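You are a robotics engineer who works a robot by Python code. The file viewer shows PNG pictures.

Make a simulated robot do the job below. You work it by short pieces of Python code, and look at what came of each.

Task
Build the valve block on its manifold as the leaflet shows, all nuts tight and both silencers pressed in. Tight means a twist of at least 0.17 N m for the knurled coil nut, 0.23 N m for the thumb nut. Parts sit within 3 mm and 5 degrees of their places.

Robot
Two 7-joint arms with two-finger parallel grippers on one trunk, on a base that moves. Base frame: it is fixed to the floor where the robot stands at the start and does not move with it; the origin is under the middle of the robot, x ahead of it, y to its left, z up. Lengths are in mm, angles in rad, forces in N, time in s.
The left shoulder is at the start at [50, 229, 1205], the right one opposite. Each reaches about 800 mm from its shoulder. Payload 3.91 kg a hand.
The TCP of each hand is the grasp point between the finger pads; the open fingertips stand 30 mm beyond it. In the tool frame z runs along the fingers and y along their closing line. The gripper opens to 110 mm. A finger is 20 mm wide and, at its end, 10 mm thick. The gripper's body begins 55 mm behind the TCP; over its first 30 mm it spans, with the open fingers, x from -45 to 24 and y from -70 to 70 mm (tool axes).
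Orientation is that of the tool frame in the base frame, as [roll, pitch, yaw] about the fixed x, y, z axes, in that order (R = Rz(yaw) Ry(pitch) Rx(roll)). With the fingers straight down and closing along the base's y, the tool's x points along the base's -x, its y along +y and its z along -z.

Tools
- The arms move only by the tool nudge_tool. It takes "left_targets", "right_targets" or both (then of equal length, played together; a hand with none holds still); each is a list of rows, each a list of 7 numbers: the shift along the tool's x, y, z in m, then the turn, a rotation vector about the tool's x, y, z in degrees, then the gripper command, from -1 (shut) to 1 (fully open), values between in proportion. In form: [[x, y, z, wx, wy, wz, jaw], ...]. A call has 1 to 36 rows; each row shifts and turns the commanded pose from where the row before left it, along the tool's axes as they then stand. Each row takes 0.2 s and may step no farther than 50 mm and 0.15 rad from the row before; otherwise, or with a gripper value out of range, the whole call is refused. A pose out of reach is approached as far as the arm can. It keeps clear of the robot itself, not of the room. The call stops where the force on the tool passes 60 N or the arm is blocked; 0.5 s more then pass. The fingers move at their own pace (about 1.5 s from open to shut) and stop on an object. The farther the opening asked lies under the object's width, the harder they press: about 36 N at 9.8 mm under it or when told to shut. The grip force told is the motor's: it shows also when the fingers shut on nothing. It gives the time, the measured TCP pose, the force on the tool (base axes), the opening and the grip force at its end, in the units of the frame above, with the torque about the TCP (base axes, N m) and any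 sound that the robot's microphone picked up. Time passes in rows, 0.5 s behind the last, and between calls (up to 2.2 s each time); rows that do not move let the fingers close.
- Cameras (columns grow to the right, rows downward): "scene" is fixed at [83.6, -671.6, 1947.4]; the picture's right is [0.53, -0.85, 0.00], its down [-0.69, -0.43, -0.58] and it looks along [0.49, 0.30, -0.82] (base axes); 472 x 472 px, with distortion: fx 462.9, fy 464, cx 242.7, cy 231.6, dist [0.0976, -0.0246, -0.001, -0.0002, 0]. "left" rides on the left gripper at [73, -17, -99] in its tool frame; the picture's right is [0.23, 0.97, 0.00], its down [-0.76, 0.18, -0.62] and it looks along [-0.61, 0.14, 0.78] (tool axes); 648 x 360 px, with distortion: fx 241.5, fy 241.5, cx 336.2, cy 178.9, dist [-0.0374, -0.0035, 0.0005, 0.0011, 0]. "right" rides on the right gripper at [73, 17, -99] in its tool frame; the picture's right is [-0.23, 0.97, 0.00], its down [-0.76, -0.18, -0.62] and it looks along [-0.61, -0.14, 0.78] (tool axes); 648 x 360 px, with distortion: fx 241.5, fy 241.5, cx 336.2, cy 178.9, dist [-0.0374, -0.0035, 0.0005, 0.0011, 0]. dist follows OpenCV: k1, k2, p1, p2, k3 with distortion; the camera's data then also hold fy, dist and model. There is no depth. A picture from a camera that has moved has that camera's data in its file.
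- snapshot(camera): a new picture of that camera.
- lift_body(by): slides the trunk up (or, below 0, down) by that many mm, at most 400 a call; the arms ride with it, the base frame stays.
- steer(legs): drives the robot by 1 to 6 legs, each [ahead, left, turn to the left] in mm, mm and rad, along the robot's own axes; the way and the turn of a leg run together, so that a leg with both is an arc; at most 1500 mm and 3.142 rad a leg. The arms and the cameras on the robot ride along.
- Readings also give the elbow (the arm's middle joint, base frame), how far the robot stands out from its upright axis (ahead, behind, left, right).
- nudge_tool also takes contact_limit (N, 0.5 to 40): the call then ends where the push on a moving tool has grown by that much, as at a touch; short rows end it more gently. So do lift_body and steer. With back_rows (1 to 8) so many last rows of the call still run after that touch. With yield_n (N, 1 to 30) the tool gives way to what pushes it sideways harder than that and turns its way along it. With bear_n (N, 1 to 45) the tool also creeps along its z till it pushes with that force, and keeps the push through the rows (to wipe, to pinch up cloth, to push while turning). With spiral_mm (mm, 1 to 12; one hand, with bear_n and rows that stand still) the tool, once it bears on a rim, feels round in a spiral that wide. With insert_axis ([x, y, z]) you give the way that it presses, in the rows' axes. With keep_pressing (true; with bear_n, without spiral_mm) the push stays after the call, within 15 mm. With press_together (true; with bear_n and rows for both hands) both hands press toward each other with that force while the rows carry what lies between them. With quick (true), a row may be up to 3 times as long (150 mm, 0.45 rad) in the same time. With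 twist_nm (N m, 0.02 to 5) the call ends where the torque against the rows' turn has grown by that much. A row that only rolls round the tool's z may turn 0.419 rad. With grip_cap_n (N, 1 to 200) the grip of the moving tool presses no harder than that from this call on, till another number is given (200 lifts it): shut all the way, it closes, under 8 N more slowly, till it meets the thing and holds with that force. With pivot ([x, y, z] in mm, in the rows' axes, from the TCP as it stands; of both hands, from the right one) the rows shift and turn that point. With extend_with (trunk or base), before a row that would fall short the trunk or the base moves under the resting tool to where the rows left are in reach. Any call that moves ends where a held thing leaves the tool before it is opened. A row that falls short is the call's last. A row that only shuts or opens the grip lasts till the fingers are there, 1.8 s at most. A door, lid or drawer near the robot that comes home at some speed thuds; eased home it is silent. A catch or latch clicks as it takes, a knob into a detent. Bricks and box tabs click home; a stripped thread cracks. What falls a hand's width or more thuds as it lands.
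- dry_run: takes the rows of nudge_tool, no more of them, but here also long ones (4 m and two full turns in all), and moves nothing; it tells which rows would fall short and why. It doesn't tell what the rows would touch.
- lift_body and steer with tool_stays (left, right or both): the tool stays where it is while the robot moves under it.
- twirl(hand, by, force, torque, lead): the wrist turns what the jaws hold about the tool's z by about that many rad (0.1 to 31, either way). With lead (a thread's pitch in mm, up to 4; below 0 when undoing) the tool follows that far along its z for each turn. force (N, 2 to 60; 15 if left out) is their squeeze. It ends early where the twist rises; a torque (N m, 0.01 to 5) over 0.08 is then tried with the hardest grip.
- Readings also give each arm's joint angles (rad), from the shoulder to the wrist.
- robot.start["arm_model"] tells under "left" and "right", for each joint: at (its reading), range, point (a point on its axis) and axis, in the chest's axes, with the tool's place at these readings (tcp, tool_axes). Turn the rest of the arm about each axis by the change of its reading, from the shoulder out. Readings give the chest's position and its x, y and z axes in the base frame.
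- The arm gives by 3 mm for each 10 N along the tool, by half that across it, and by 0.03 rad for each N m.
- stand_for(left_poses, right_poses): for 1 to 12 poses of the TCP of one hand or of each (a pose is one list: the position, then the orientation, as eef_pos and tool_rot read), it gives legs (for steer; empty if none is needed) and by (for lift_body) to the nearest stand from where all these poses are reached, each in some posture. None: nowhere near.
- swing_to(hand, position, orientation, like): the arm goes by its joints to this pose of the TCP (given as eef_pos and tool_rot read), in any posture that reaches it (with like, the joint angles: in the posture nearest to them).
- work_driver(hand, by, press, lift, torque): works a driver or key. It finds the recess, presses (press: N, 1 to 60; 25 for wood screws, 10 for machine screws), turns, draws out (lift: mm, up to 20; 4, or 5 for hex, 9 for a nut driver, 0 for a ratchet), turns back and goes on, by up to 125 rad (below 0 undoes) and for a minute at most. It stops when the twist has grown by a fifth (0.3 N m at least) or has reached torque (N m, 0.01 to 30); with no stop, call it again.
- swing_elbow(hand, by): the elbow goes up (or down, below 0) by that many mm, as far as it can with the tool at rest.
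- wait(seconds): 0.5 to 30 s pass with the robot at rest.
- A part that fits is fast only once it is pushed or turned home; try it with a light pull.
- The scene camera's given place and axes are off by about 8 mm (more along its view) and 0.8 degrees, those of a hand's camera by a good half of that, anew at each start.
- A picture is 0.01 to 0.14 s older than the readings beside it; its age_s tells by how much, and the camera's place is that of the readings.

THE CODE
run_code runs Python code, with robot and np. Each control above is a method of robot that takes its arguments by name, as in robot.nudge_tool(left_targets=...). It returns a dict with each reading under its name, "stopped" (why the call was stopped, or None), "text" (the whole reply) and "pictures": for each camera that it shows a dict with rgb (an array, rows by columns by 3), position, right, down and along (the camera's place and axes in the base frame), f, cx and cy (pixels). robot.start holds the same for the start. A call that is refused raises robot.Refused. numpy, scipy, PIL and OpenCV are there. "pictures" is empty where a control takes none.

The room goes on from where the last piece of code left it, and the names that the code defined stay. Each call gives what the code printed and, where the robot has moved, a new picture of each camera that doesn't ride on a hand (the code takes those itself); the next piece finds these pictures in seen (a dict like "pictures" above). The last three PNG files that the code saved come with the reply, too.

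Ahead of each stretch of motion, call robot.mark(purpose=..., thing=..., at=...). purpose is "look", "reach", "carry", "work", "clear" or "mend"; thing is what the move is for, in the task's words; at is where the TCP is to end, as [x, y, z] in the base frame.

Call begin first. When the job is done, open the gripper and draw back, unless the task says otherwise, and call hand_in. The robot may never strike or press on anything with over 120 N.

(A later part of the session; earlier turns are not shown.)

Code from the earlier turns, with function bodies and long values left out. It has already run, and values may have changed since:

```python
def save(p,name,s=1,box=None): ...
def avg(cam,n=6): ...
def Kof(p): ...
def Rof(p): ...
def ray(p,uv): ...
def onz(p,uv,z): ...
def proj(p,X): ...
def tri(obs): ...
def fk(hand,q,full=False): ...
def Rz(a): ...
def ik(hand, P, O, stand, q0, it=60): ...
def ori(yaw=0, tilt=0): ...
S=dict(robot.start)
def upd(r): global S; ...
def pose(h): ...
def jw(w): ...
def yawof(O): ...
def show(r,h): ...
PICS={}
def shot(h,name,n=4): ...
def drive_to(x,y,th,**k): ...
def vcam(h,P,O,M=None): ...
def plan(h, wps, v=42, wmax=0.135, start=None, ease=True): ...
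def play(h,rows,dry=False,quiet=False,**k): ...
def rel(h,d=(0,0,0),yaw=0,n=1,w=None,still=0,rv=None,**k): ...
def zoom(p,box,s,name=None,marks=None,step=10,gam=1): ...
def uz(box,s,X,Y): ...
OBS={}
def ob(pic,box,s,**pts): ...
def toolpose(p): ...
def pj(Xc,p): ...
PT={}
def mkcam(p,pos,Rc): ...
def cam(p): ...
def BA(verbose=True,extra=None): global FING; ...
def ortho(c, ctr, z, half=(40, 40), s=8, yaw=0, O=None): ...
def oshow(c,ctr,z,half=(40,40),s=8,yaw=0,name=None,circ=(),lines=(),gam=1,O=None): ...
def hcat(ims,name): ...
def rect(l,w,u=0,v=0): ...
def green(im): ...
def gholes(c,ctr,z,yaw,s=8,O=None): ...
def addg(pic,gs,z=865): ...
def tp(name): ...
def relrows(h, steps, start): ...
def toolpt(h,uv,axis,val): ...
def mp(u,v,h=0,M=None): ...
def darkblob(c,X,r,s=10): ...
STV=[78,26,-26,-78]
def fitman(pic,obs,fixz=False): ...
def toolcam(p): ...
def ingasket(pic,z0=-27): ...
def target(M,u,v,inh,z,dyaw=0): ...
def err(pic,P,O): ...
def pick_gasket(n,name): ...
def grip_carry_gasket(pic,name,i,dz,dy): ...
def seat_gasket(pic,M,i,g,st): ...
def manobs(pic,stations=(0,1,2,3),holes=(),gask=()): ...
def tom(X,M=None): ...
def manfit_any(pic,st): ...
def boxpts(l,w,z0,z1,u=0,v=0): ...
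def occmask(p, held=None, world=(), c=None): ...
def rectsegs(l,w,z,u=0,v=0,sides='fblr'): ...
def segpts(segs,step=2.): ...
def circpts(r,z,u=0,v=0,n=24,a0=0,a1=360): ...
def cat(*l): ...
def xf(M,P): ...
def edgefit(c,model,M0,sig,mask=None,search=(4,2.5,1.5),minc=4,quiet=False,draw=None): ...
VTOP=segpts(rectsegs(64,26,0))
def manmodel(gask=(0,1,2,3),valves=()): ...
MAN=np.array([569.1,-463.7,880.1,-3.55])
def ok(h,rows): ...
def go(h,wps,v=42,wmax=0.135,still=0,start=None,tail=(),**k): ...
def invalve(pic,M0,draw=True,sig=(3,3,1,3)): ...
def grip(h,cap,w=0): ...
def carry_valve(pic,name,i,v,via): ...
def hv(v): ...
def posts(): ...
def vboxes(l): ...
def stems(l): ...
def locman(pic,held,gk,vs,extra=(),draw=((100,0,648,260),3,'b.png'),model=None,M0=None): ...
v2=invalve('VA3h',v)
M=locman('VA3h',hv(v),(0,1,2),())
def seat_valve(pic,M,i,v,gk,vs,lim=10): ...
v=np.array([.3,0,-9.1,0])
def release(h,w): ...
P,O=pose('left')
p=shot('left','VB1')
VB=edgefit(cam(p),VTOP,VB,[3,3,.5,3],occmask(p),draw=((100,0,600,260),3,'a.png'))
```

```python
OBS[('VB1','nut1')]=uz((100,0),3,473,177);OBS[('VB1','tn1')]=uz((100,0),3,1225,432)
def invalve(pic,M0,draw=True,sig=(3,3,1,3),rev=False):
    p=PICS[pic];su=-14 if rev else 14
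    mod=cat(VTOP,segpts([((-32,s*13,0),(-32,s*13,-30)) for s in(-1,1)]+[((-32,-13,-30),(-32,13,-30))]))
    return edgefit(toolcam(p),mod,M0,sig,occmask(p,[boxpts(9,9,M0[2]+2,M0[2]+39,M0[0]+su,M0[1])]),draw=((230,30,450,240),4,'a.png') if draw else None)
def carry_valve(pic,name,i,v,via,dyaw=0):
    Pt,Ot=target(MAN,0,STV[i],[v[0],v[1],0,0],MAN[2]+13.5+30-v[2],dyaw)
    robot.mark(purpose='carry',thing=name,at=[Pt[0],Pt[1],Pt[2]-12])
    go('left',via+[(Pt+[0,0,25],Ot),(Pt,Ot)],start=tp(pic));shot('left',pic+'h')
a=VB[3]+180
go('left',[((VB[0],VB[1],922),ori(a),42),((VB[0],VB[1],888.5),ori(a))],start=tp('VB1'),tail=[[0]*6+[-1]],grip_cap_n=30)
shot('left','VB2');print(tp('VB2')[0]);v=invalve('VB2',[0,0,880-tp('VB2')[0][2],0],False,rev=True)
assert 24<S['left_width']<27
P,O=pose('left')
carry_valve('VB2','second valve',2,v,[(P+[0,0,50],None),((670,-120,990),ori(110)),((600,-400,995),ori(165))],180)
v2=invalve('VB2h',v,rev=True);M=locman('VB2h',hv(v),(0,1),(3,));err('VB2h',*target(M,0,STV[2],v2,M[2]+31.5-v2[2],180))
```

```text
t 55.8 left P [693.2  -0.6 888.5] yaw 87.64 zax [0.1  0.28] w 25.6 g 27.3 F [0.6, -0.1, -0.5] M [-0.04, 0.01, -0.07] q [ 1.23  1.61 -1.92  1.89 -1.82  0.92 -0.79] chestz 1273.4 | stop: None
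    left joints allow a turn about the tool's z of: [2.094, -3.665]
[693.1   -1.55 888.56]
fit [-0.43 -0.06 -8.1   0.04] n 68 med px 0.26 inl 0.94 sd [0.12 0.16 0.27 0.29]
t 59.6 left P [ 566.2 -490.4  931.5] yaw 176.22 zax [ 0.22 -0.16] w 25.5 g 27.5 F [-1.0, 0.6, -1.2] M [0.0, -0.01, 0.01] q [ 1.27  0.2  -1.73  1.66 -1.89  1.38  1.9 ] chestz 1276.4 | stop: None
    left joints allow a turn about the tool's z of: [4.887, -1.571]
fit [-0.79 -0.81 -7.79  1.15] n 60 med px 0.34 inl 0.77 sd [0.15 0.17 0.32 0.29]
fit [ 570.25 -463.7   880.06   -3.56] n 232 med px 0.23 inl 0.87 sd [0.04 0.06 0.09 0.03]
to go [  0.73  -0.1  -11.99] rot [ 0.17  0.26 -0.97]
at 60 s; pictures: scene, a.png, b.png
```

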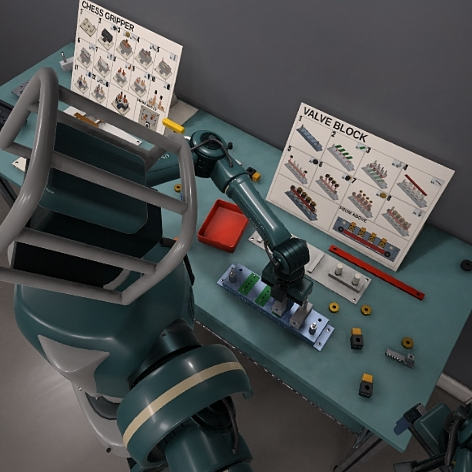

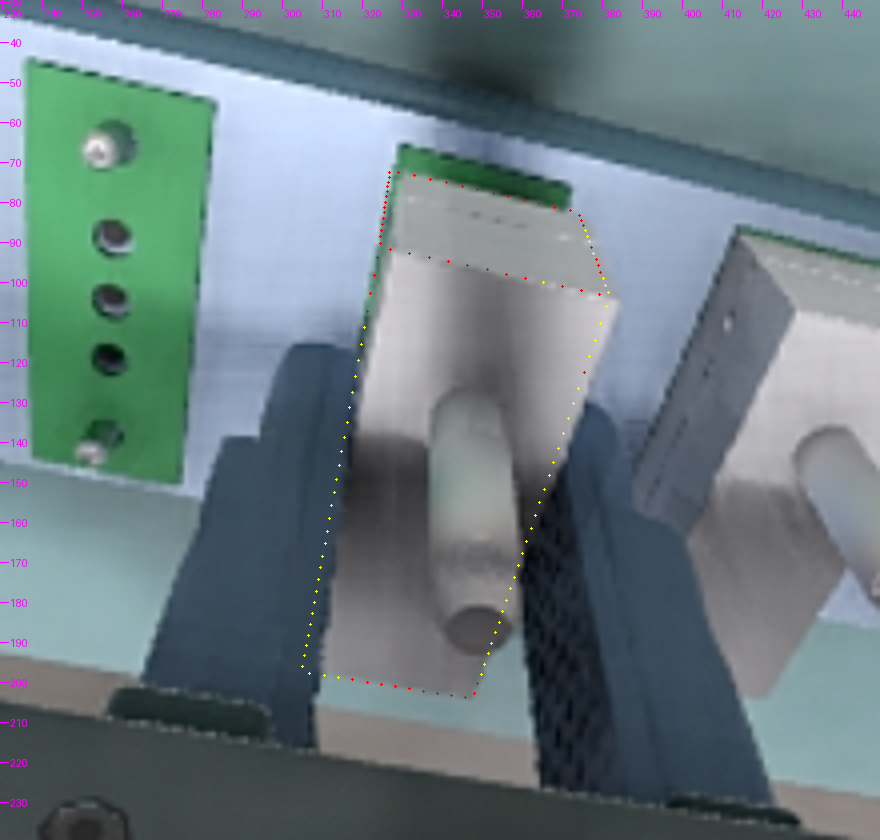

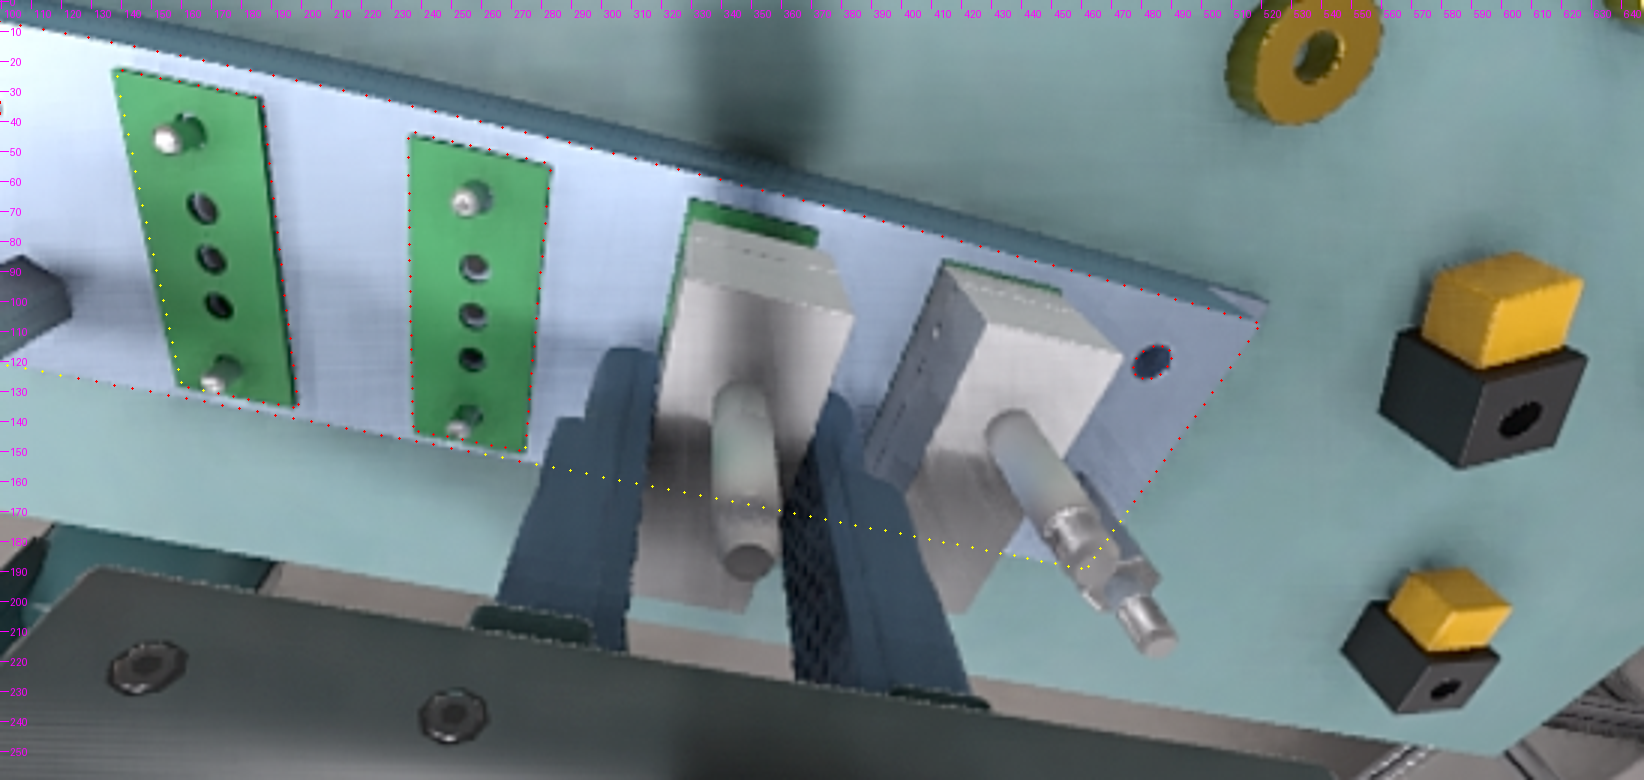

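```python
def seat_valve(pic,M,i,v,gk,vs,lim=10,dyaw=0):
    Pt,Ot=target(M,0,STV[i],v,M[2]+31.5-v[2],dyaw);Pn,On=tp(pic);err(pic,Pt,Ot)
    r=play('left',relrows('left',[([Pt[0],Pt[1],min(Pn[2],Pt[2]+10.5)],Ot,None,1),(Pt-[0,0,2.5],Ot,None,5)],tp(pic)),contact_limit=lim)
    p=shot('left',pic+'s');M2=locman(pic+'s',hv(v),gk,vs,M0=M);e,_=err(pic+'s',*target(M2,0,STV[i],v,M2[2]+31.5-v[2],dyaw));return e
v=np.array([-.45,0,-8.1,0])
seat_valve('VB2h',M,2,v,(0,1),(3,),dyaw=180)
```

```text
to go [  1.14   0.66 -11.69] rot [0.17 0.27 0.18]
t 61.0 left P [ 568.3 -489.   919.8] yaw 176.50 zax [-0.28  0.05] w 25.5 g 27.9 F [0.1, 0.9, 3.0] M [0.05, 0.18, 0.0] q [ 1.25  0.2  -1.74  1.64 -1.9   1.36  1.89] chestz 1276.4 | stop: None
    left joints allow a turn about the tool's z of: [4.887, -1.745]
fit [ 570.29 -463.98  880.23   -3.55] n 230 med px 0.23 inl 0.85 sd [0.04 0.06 0.08 0.03]
to go [-0.12 -0.54 -0.37] rot [-0.01 -0.23 -0.08]
at 61 s; pictures: scene, b.png
```

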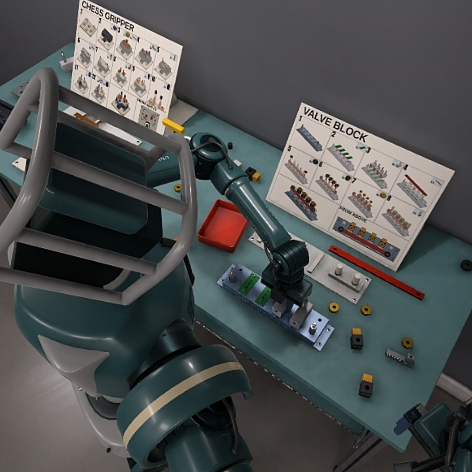

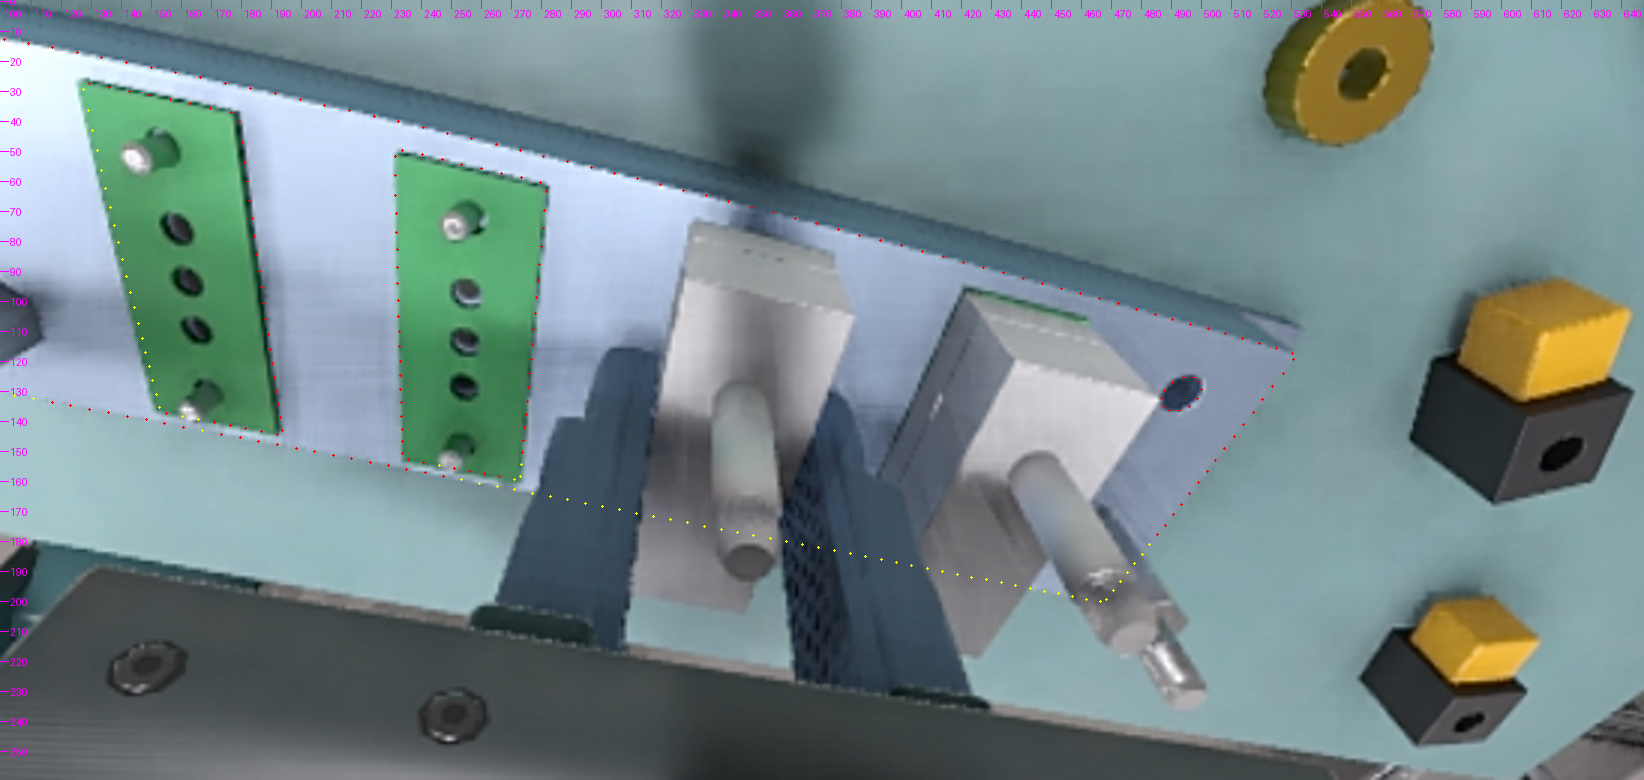

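```python
VC=edgefit(cam('L1'),VTOP,[892,-129,880,169],[4,4,.1,3],search=(2.5,1.5))
VC=edgefit(cam('S0'),VTOP,[892,-129,880,169],[4,4,.1,3],search=(2,1.5))
release('left',37)
P,O=pose('left')
robot.mark(purpose='reach',thing='third valve',at=[VC[0],VC[1],888])
go('left',[(P+[0,0,35],None,38),(P+[25,3,72],None,42),((740,-250,1000),ori(172)),((VC[0]-8,VC[1],972),ori(VC[3])),((VC[0],VC[1],940),ori(VC[3]))])
p=shot('left','VC1');print(tp('VC1')[0])
VC=edgefit(cam(p),VTOP,VC,[3,3,.5,3],occmask(p),draw=((100,0,600,260),3,'a.png'))
```

```text
fit [ 891.26 -126.6   880.    167.41] n 84 med px 0.07 inl 0.99 sd [0.39 0.26 0.1  0.7 ]
fit [ 890.29 -128.19  880.    167.63] n 84 med px 0.04 inl 0.96 sd [0.47 0.31 0.1  0.84]
t 65.7 left P [ 892.7 -123.7  937.4] yaw 167.68 zax [-0.13 -0.06] w 41.6 g 0.0 F [0.6, -0.2, 0.0] M [0.0, 0.02, -0.01] q [ 1.29  0.98 -1.62  1.14 -1.59  1.25  0.4 ] chestz 1277.5 | stop: None
    left joints allow a turn about the tool's z of: [3.316, -2.618]
[ 892.4  -125.06  937.91]
fit [ 892.54 -125.83  879.94  167.89] n 86 med px 0.35 inl 0.81 sd [0.16 0.09 0.4  0.23]
at 66 s; pictures: scene, a.png
```

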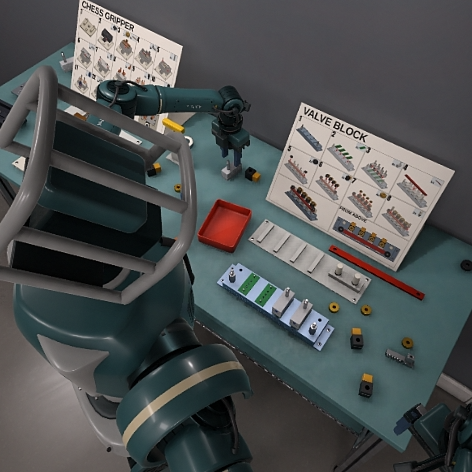

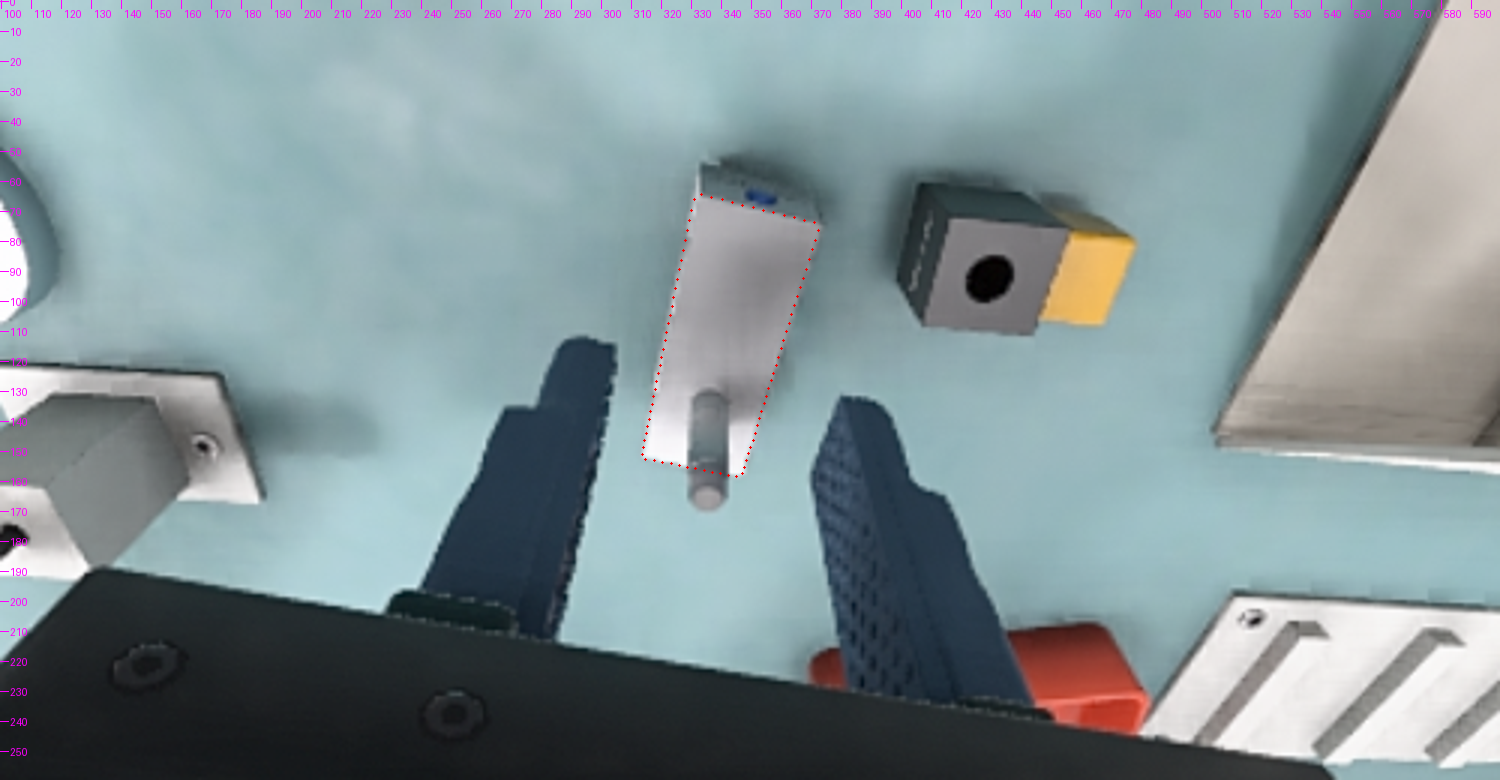

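```python
OBS[('VC1','c2')]=uz((100,0),3,989,278)
a=VC[3]
go('left',[((VC[0],VC[1],922),ori(a),40),((VC[0],VC[1],888.5),ori(a))],start=tp('VC1'),tail=[[0]*6+[-1]],grip_cap_n=30)
shot('left','VC2');print(tp('VC2')[0]);v=invalve('VC2',[0,0,880-tp('VC2')[0][2],0],False,sig=(3,.2,.7,.3))
assert 24<S['left_width']<27
P,O=pose('left')
carry_valve('VC2','third valve',1,v,[(P+[-2,0,45],None),((800,-170,985),ori(130)),((690,-300,1000),ori(60)),((590,-425,995),ori(3))],0)
M=locman('VC2h',hv(v),(0,),(2,3));err('VC2h',*target(M,0,STV[1],v,M[2]+31.5-v[2]));v2=invalve('VC2h',v,sig=(3,.2,.7,.3))
```

```text
t 67.5 left P [ 889.7 -127.9  887.7] yaw 167.51 zax [0.26 0.1 ] w 25.7 g 29.1 F [0.2, 0.3, -0.1] M [-0.01, -0.01, 0.0] q [ 1.19  0.92 -1.63  1.05 -1.6   1.15  0.38] chestz 1277.5 | stop: None
    left joints allow a turn about the tool's z of: [3.316, -2.618]
[ 889.97 -128.44  887.85]
fit [ 1.78 -0.38 -7.64  0.09] n 50 med px 0.30 inl 0.80 sd [0.2  0.15 0.57 0.2 ]
t 73.1 left P [ 570.2 -438.2  935.4] yaw -3.13 zax [-0.1   0.21] w 25.6 g 28.7 F [0.1, 0.2, -2.0] M [0.02, 0.0, -0.02] q [ 1.35  0.35 -1.81  1.84 -1.87  1.33 -1.19] chestz 1274.1 | stop: None
    left joints allow a turn about the tool's z of: [1.745, -4.712]
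fit [ 568.61 -463.81  880.12   -3.51] n 163 med px 0.22 inl 0.86 sd [0.06 0.1  0.11 0.03]
to go [ -2.05   1.96 -15.67] rot [-0.19 -0.14 -0.42]
fit [ 0.47 -0.48 -7.19  0.03] n 44 med px 0.36 inl 0.73 sd [0.22 0.17 0.68 0.19]
at 73 s; pictures: scene, b.png, a.png
```

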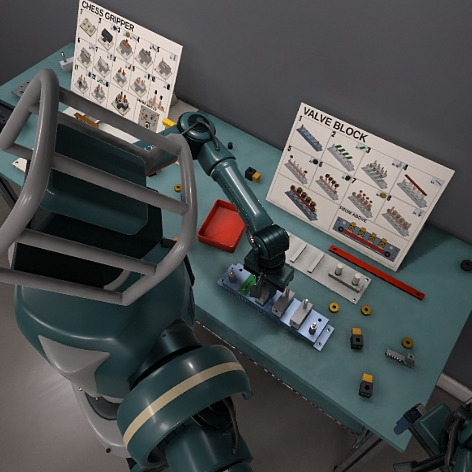

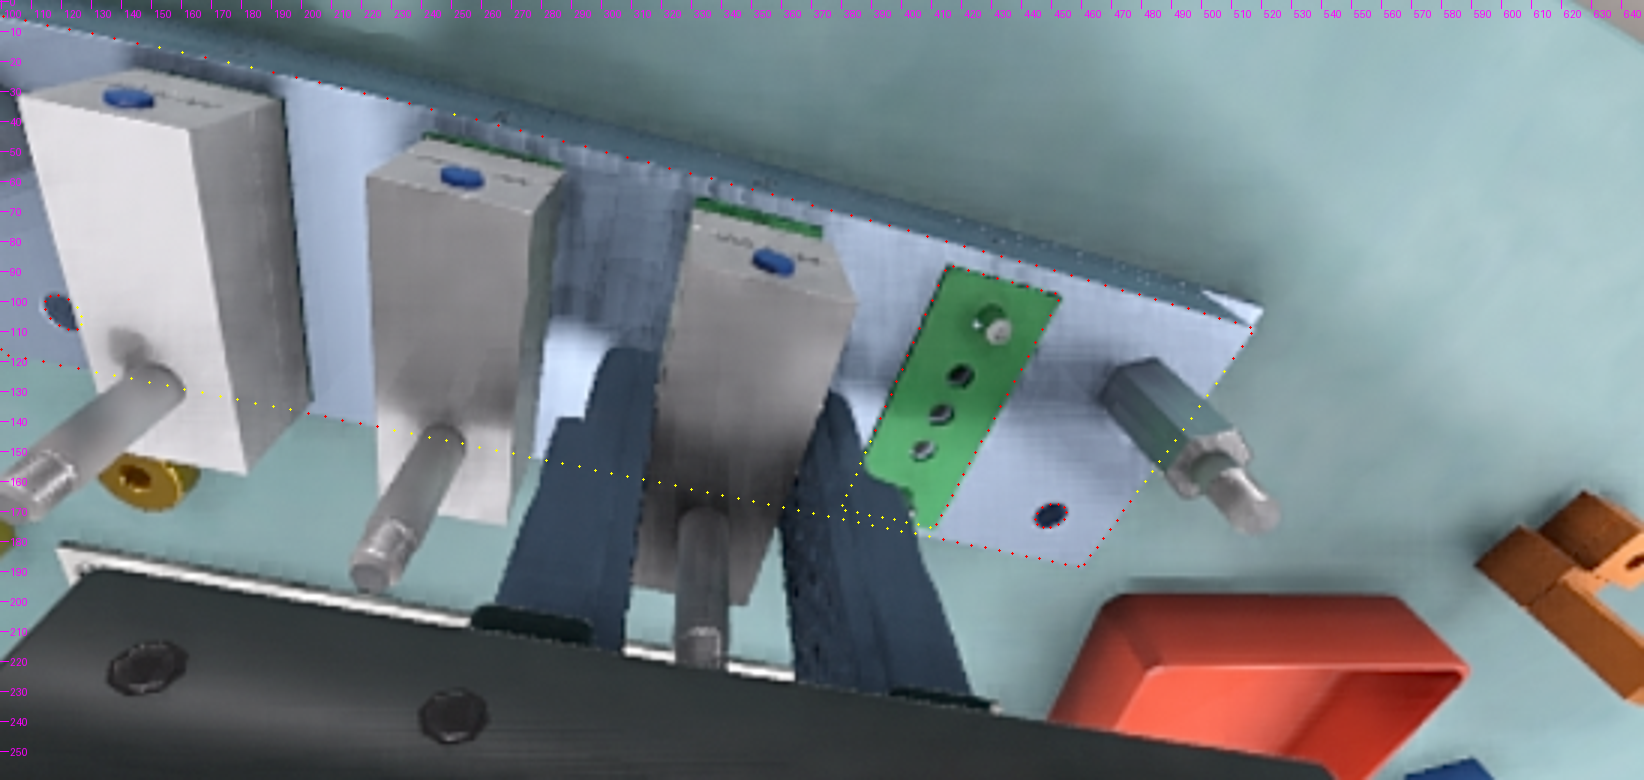

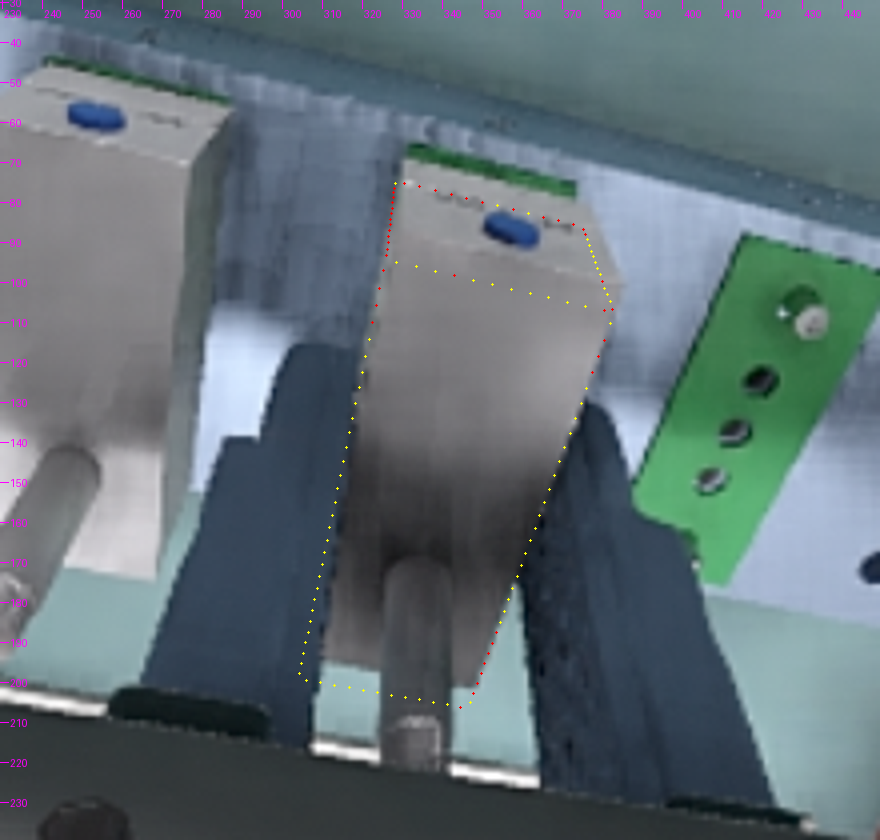

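```python
v=invalve('VC2',[-2.3,0,-7.8,0],True,sig=(3,.2,.7,.3))
v2=invalve('VC2h',v,sig=(3,.2,.7,.3))
```

```text
fit [-3.05 -0.68 -6.36  0.05] n 64 med px 0.19 inl 0.88 sd [0.16 0.14 0.52 0.18]
fit [-2.9  -0.66 -6.45 -0.15] n 71 med px 0.21 inl 0.85 sd [0.14 0.12 0.45 0.18]
at 73 s; pictures: a.png
```

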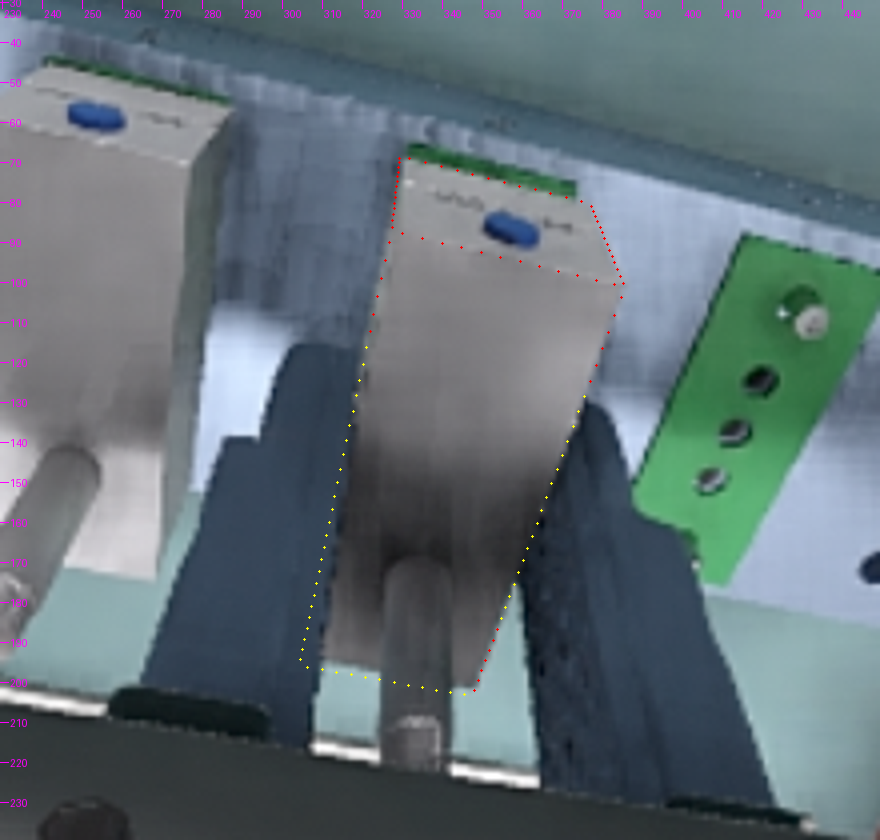

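```python
v=np.array([-2.25,0,-7.5,0])
Pt,Ot=target(M,0,STV[1],v,M[2]+31.5-v[2]+12.5)
play('left',relrows('left',[(Pt,Ot,None,2)],tp('VC2h')));shot('left','VC3')
M=locman('VC3',hv(v),(0,),(2,3));e,_=err('VC3',*target(M,0,STV[1],v,M[2]+31.5-v[2]))
seat_valve('VC3',M,1,v,(0,),(2,3))
```

```text
t 74.0 left P [ 572.3 -437.1  932.8] yaw -3.64 zax [ 0.14 -0.45] w 25.6 g 28.8 F [-0.3, -0.6, -1.6] M [-0.03, 0.02, 0.01] q [ 1.34  0.35 -1.82  1.85 -1.88  1.31 -1.2 ] chestz 1274.1 | stop: None
    left joints allow a turn about the tool's z of: [1.745, -4.712]
fit [ 568.69 -463.76  880.86   -3.54] n 156 med px 0.23 inl 0.88 sd [0.05 0.09 0.1  0.03]
to go [  0.2   -0.5  -12.23] rot [0.37 0.13 0.18]
to go [  0.2   -0.5  -12.23] rot [0.37 0.13 0.18]
t 75.4 left P [ 573.  -438.5  919.6] yaw -3.53 zax [-0.05  0.15] w 25.6 g 28.7 F [1.2, 2.5, 7.1] M [0.02, 0.0, 0.0] q [ 1.32  0.34 -1.83  1.81 -1.89  1.31 -1.21] chestz 1274.3 | stop: None
    left joints allow a turn about the tool's z of: [1.745, -4.712]
fit [ 568.93 -463.78  880.44   -3.55] n 156 med px 0.23 inl 0.86 sd [0.05 0.09 0.1  0.03]
to go [ 0.1   0.5  -1.43] rot [-0.13 -0.08  0.  ]
at 75 s; pictures: scene, b.png
```

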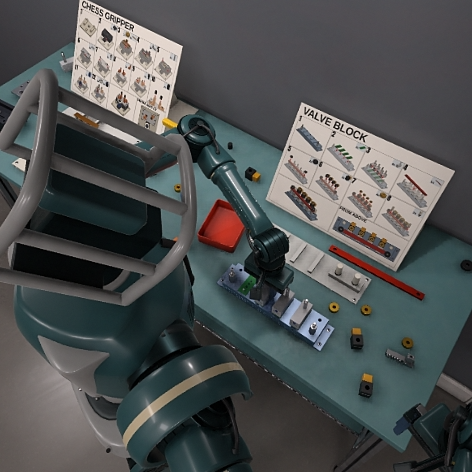

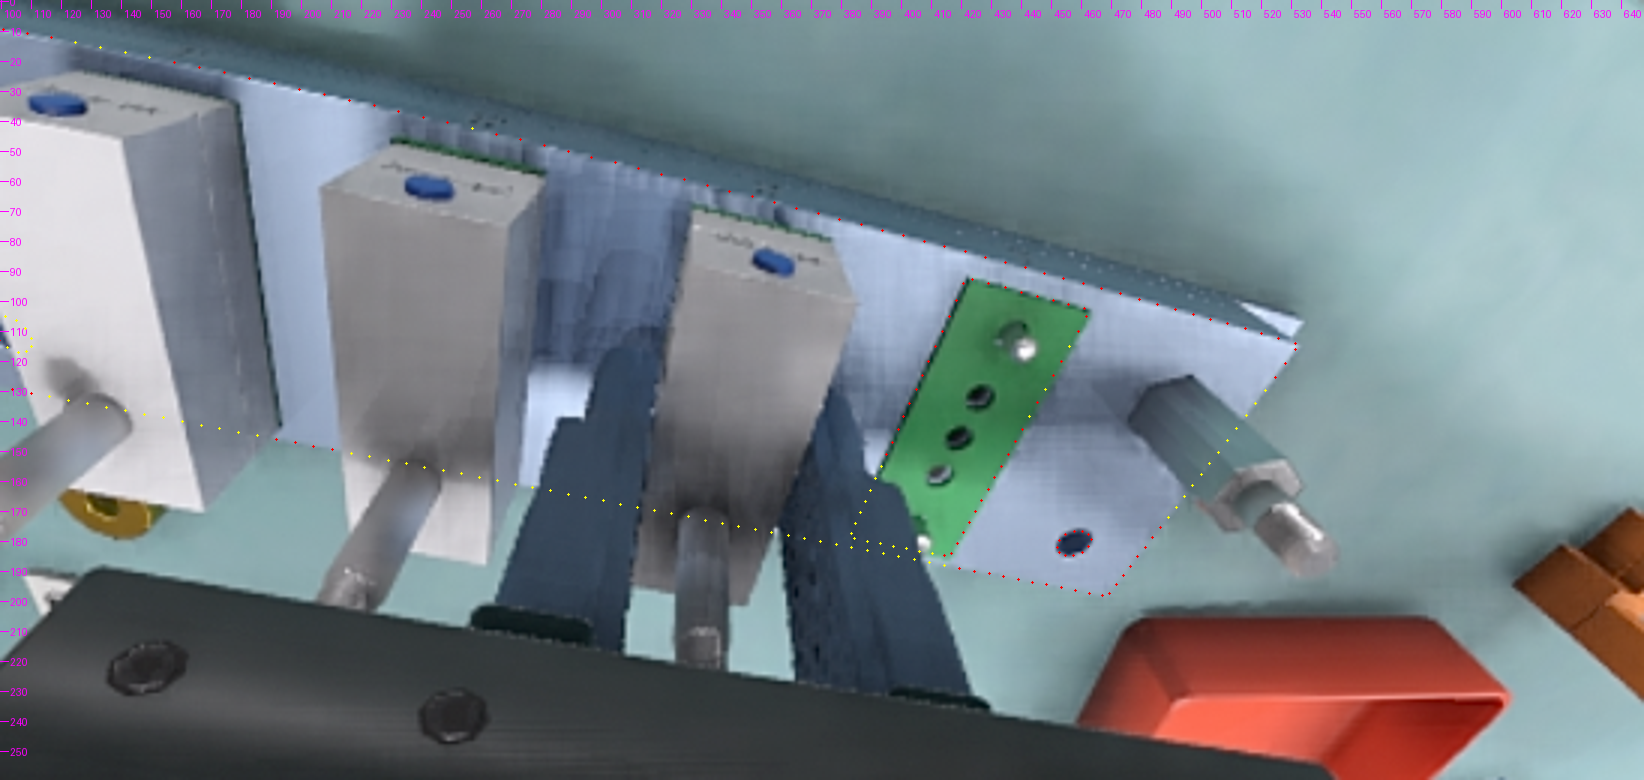

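```python
BA(False)
c=cam('S0')
cBL=onz(c,uz((0,0),5,353,447),853);cBR=onz(c,uz((0,0),5,811,706),853);print(cBL,cBR)
# valve leaflet shape
vBR=PT['leafBR'];vTR=tri([(c,uz((260,95),7,1366,532)),(cam('L0'),(6,317)),(cam('R1'),(609.5,343))]);print(vBR,vTR)
o,d=ray(c,uz((0,0),5,913,232));print('chess TR cands',[(o+d*(z-o[2])/d[2]).round() for z in (1090,1110,1130,1150)])
o,d=ray(c,uz((0,0),5,398,0));print('chess left edge cands',[(o+d*(z-o[2])/d[2]).round() for z in (1070,1090,1110,1130,1150)])
print('base sheet',onz(c,uz((0,0),5,995,548),851),'table back left',onz(c,uz((0,0),5,358,210),850),onz(c,uz((0,0),5,0,433),850))
print('plate',[onz(c,uz((0,0),5,*q),858).round() for q in[(57,458),(140,400),(288,490),(207,543)]],'dark',onz(c,uz((0,0),5,105,550),890))
print('key handle',tri([(c,uz((0,0),5,865,628)),(cam('R0'),(601,279))]))
print('right furniture',onz(cam('R1'),(133,91),0),onz(cam('R1'),(92,142),0))
VD=edgefit(c,segpts(rectsegs(64,26,0,sides='b')+[((32,13,0),(0,13,0)),((32,-13,0),(-12,-13,0))]),[1003,642,880,153],[4,4,.1,6],search=(1.5,1),draw=((50,40,90,85),16,'a.png'))
```

```text
[910.52 559.87 853.  ] [883.81 138.57 853.  ]
[ 829.61 -692.08  854.89] (array([ 980.05, -699.52, 1116.48]), [1.6, 2.15, 0.87])
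chess TR cands [array([1058.,  152., 1090.]), array([1036.,  133., 1110.]), array([1013.,  114., 1130.]), array([ 990.,   94., 1150.])]
chess left edge cands [array([1093.,  599., 1070.]), array([1070.,  570., 1090.]), array([1046.,  541., 1110.]), array([1023.,  512., 1130.]), array([1000.,  483., 1150.])]
base sheet [1075.15  126.11  851.  ] table back left [1117.88  749.46  850.  ] [788.73 770.39 850.  ]
plate [array([787., 709., 858.]), array([862., 709., 858.]), array([849., 559., 858.]), array([780., 565., 858.])] dark [719.12 576.74 890.  ]
key handle (array([851.17,  48.56, 990.03]), [0.74, 0.74])
right furniture [  -81.88 -1888.48     0.  ] [ -116.53 -2420.42     0.  ]
fit [1002.09  642.13  880.    156.64] n 48 med px 0.11 inl 0.98 sd [0.78 0.8  0.1  2.6 ]
at 75 s; pictures: a.png
```

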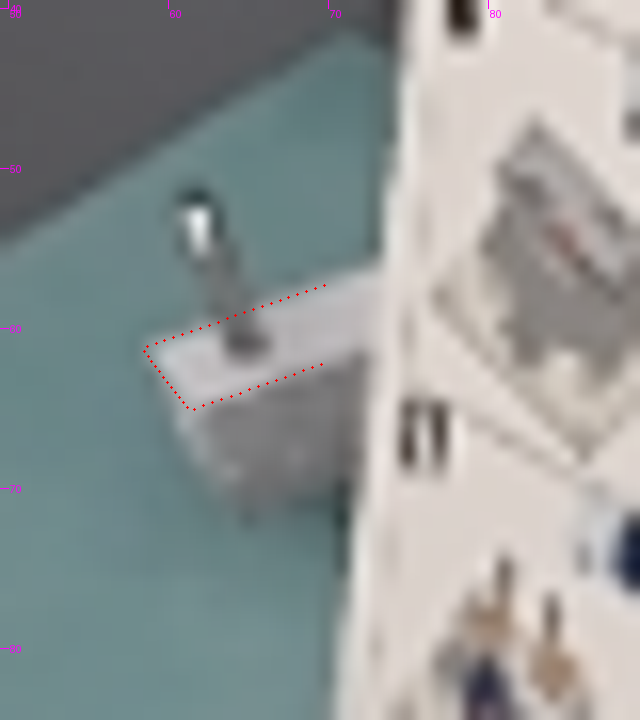

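```python
print([toolpt('left',q,2,-55).round(1) for q in [(131,189),(541,254)]],[toolpt('left',q,0,24).round(1) for q in [(131,189),(541,254),(66,258),(586,322),(78,274),(580,328)]])
q0=S['left_joint angles']
for st in [(290,500,-0.9,1275),(270,560,-0.75,1275),(260,600,-0.45,1205),(260,600,-0.6,1275)]:
  for y,t in [(-23.4,0),(-23.4,20),(-23.4,30),(156.6,0),(156.6,-25)]:
    q,e,a,el=ik('left',(995,645,888),ori(y,t),st,q0 if y<0 else np.r_[q0[:6],1.0]);print(st,y,t,q,round(e),round(a,2),el.round())
for y,t in [(176.5,20),(176.5,30),(-3.5,-25)]:
    q,e,a,el=ik('left',(575,-386,920),ori(y,t),(235,-310,-.45,1275),q0 if y<0 else np.r_[q0[:6],1.9]);print(y,t,q,round(e),round(a,2),el.round())
sc=avg('scene');zoom(sc,(220,200,330,330),8,'a.png',gam=.6)
```

```text
[array([ 21.6, -55.9, -55. ]), array([ 22.1,  56.9, -55. ])] [array([ 24. , -53.9, -57.1]), array([ 24. ,  53.9, -56.7]), array([ 24. , -53.9, -75. ]), array([ 24. ,  53.2, -75.6]), array([ 24. , -50.1, -77.3]), array([ 24. ,  49.9, -77. ])]
(290, 500, -0.9, 1275) -23.4 0 [ 0.7   1.44 -1.28  1.15 -1.41  1.01 -2.98] 0 0.03 [ 765.  760. 1234.]
(290, 500, -0.9, 1275) -23.4 20 [ 0.62  1.61 -1.39  1.43 -1.58  0.48 -2.75] 0 0.0 [ 749.  790. 1270.]
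(290, 500, -0.9, 1275) -23.4 30 [ 0.46  1.64 -1.34  1.51 -2.05  0.24 -2.26] 0 0.0 [ 745.  794. 1280.]
(290, 500, -0.9, 1275) 156.6 0 [ 0.77  1.45 -1.36  1.15 -1.4   1.    0.13] 0 0.0 [ 766.  759. 1237.]
(290, 500, -0.9, 1275) 156.6 -25 [ 0.56  1.63 -1.39  1.48 -1.73  0.36  0.56] 0 0.0 [ 746.  793. 1275.]
(270, 560, -0.75, 1275) -23.4 0 [ 1.06  1.04 -1.43  0.87 -1.57  1.18 -2.98] 0 0.0 [ 750.  777. 1193.]
(270, 560, -0.75, 1275) -23.4 20 [ 1.02  1.25 -1.53  1.26 -1.76  0.74 -2.68] 0 0.0 [ 732.  836. 1214.]
(270, 560, -0.75, 1275) -23.4 30 [ 0.99  1.31 -1.58  1.37 -2.02  0.53 -2.42] 0 0.0 [ 724.  852. 1220.]
(270, 560, -0.75, 1275) 156.6 0 [ 1.07  1.04 -1.45  0.87 -1.56  1.17  0.16] 0 0.0 [ 751.  777. 1194.]
(270, 560, -0.75, 1275) 156.6 -25 [ 0.89  1.28 -1.4   1.32 -1.9   0.66  0.56] 0 0.0 [ 724.  848. 1209.]
(260, 600, -0.45, 1205) -23.4 0 [ 1.36  0.25 -1.54  0.08 -1.56  1.36 -2.98] 9 0.29 [ 698.  707. 1141.]
(260, 600, -0.45, 1205) -23.4 20 [ 1.34  0.7  -1.64  0.95 -1.72  0.97 -2.78] 0 0.0 [ 704.  845. 1148.]
(260, 600, -0.45, 1205) -23.4 30 [ 1.36  0.79 -1.73  1.14 -1.86  0.76 -2.58] 0 0.0 [ 698.  873. 1153.]
(260, 600, -0.45, 1205) 156.6 0 [ 1.35  0.39 -1.54  0.35 -1.59  1.36  0.01] 11 0.0 [ 707.  748. 1141.]
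(260, 600, -0.45, 1205) 156.6 -25 [ 1.28  0.75 -1.53  1.05 -1.86  0.92  0.43] 0 0.0 [ 697.  863. 1136.]
(260, 600, -0.6, 1275) -23.4 0 [ 1.2   0.53 -1.48  0.32 -1.57  1.24 -2.98] 0 0.19 [ 724.  730. 1176.]
(260, 600, -0.6, 1275) -23.4 20 [ 1.18  0.89 -1.62  1.01 -1.75  0.81 -2.73] 0 0.0 [ 720.  838. 1193.]
(260, 600, -0.6, 1275) -23.4 30 [ 1.19  0.96 -1.73  1.16 -1.95  0.6  -2.48] 0 0.0 [ 715.  860. 1200.]
(260, 600, -0.6, 1275) 156.6 0 [ 1.2   0.53 -1.48  0.31 -1.57  1.24 -0.04] 0 0.0 [ 723.  728. 1176.]
(260, 600, -0.6, 1275) 156.6 -25 [ 1.09  0.93 -1.5   1.09 -1.91  0.76  0.5 ] 0 0.0 [ 712.  855. 1182.]
176.5 20 [ 1.19  0.57 -1.68  1.8  -1.61  1.33  1.6 ] 0 0.0 [ 671. -100. 1171.]
176.5 30 [ 1.17  0.56 -1.66  1.68 -1.41  1.35  1.45] 0 0.0 [ 670. -103. 1166.]
-3.5 -25 [ 1.17  0.56 -1.66  1.74 -1.51  1.34 -1.62] 0 0.0 [ 670. -100. 1168.]
at 75 s; pictures: a.png
```

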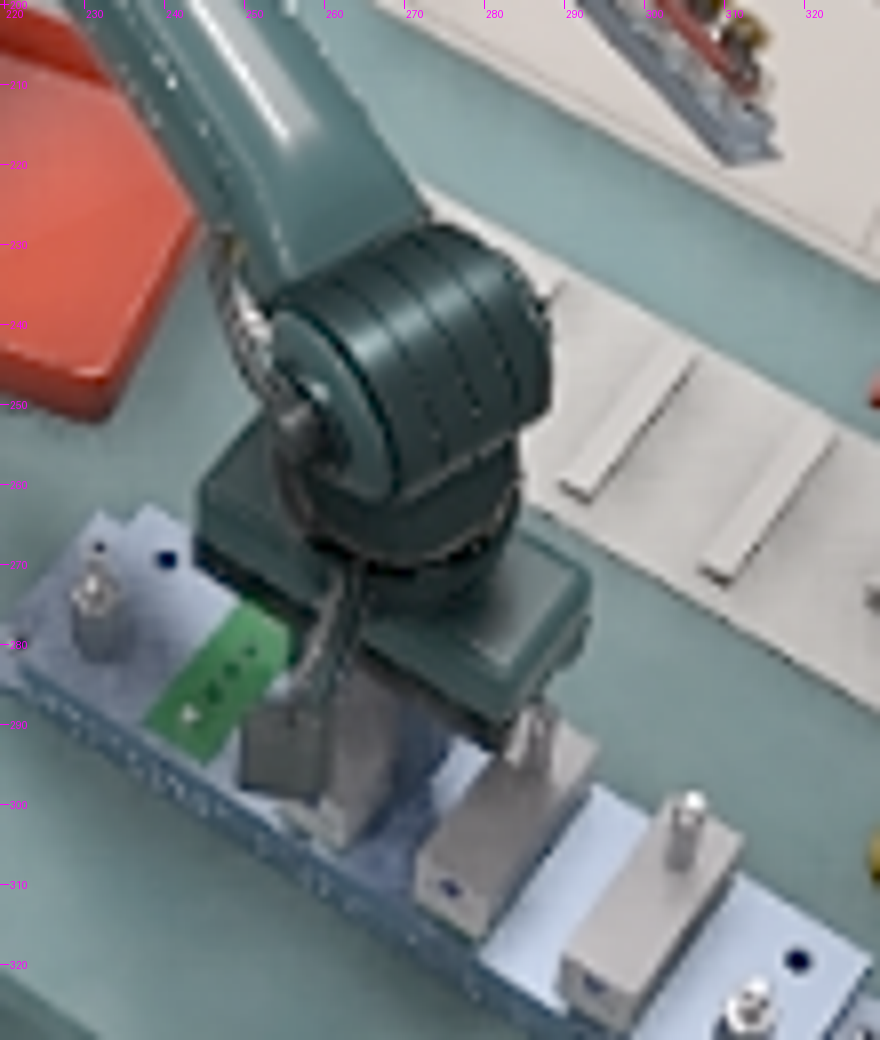

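```python
release('left',37)
P,O=pose('left')
robot.mark(purpose='reach',thing='fourth valve',at=[1000,643,888])
go('left',[(P+[0,0,40],None,38),(P+[25,15,95],ori(0),42)])
drive_to(280,520,-0.9)
go('left',[((720,520,1040),ori(-25,10)),((885,690,1010),ori(-23.4,15))])
p=shot('left','VD1');print(tp('VD1')[0])
VD=edgefit(cam(p),VTOP,VD,[5,5,.5,5],occmask(p),search=(6,3,1.5),draw=((50,0,648,300),2,'a.png'))
```

```text
t 77.6 left P [ 597.6 -423.5 1010. ] yaw 0.21 zax [-0.06 -0.03] w 41.3 g 0.2 F [0.4, -0.3, 0.1] M [0.0, -0.04, 0.0] q [ 1.48  0.46 -1.71  1.93 -1.72  1.44 -1.2 ] chestz 1274.1 | stop: None
    left joints allow a turn about the tool's z of: [1.745, -4.189]
time: 84.0
left_eef_pos: [555.7, 255.8, 1009.7]
left_tool_rot: [-3.141, -0.001, 2.696]
left_ft_force: [0.6, -0.1, 0.2]
left_wrist_torque: [0.0, 0.03, 0.03]
left_width: 41.3
left_grip_force: 0.0
left_joint angles: [1.475, 0.454, -1.707, 1.93, -1.716, 1.435, -1.199]
left_elbow: [758.9, 473.2, 1245.3]
right_eef_pos: [124.4, -6.5, 1204.0]
right_tool_rot: [3.14, -0.001, 2.244]
right_ft_force: [-0.8, -0.4, -0.2]
right_wrist_torque: [0.06, 0.02, -0.01]
right_width: 109.8
right_grip_force: 0.0
right_joint angles: [0.75, 1.7, -0.41, 1.997, -1.335, 1.841, -2.754]
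right_elbow: [-119.3, 154.3, 1312.2]
trunk travel left (down, up): [-494.0, 9.0]
robot x, y, heading: [277.8, 521.2, -0.898]
stands out: [427.0, 295.0, 405.0, 600.0]
chest position: [278.8, 518.0, 1274.4]
chest axes: [[0.6227, -0.7824, -0.0003], [0.7824, 0.6227, 0.0004], [-0.0001, -0.0005, 1.0]]
DRY: left hand would fall short: row 8 (row 8: joint 4 at its end (1 is at the shoulder); short by 31.0 mm and 0.017 rad; another posture of the arm reaches the last pose; with extend_with the robot looks for a place from which the rows are in reach)
Traceback (most recent call last):
  File "code50", line 7, in <module>
    go('left',[((720,520,1040),ori(-25,10)),((885,690,1010),ori(-23.4,15))])
    ~~^^^^^^^^^^^^^^^^^^^^^^^^^^^^^^^^^^^^^^^^^^^^^^^^^^^^^^^^^^^^^^^^^^^^^^
  File "code38", line 8, in go
    assert ok(h,rows),'not in reach'
           ~~^^^^^^^^
AssertionError: not in reach
at 84 s; pictures: scene
```

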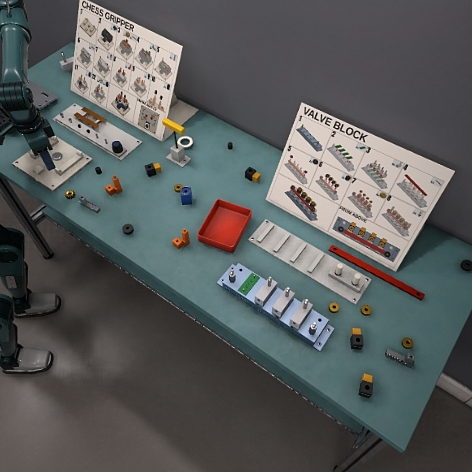

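```python
go('left',[((790,450,1020),ori(-25,4)),((885,680,1000),ori(-23.4,15))])
p=shot('left','VD1');print(tp('VD1')[0])
VD=edgefit(cam(p),VTOP,VD,[5,5,.5,5],occmask(p),search=(6,3,1.5),draw=((50,0,648,300),2,'a.png'))
```

```text
t 87.5 left P [ 887.3  678.9 1000.2] yaw -23.34 zax [13.77 -6.09] w 41.3 g 0.1 F [0.1, -0.6, 0.0] M [0.04, 0.01, -0.03] q [ 1.49  2.04 -1.82  1.97 -1.79  1.02 -2.66] chestz 1272.5 | stop: None
    left joints allow a turn about the tool's z of: [0.349, -5.76]
[ 886.56  678.58 1000.79]
fit [1003.58  644.75  880.12  158.1 ] n 82 med px 0.16 inl 0.95 sd [0.53 0.18 0.49 0.34]
at 87 s; pictures: scene, a.png
```

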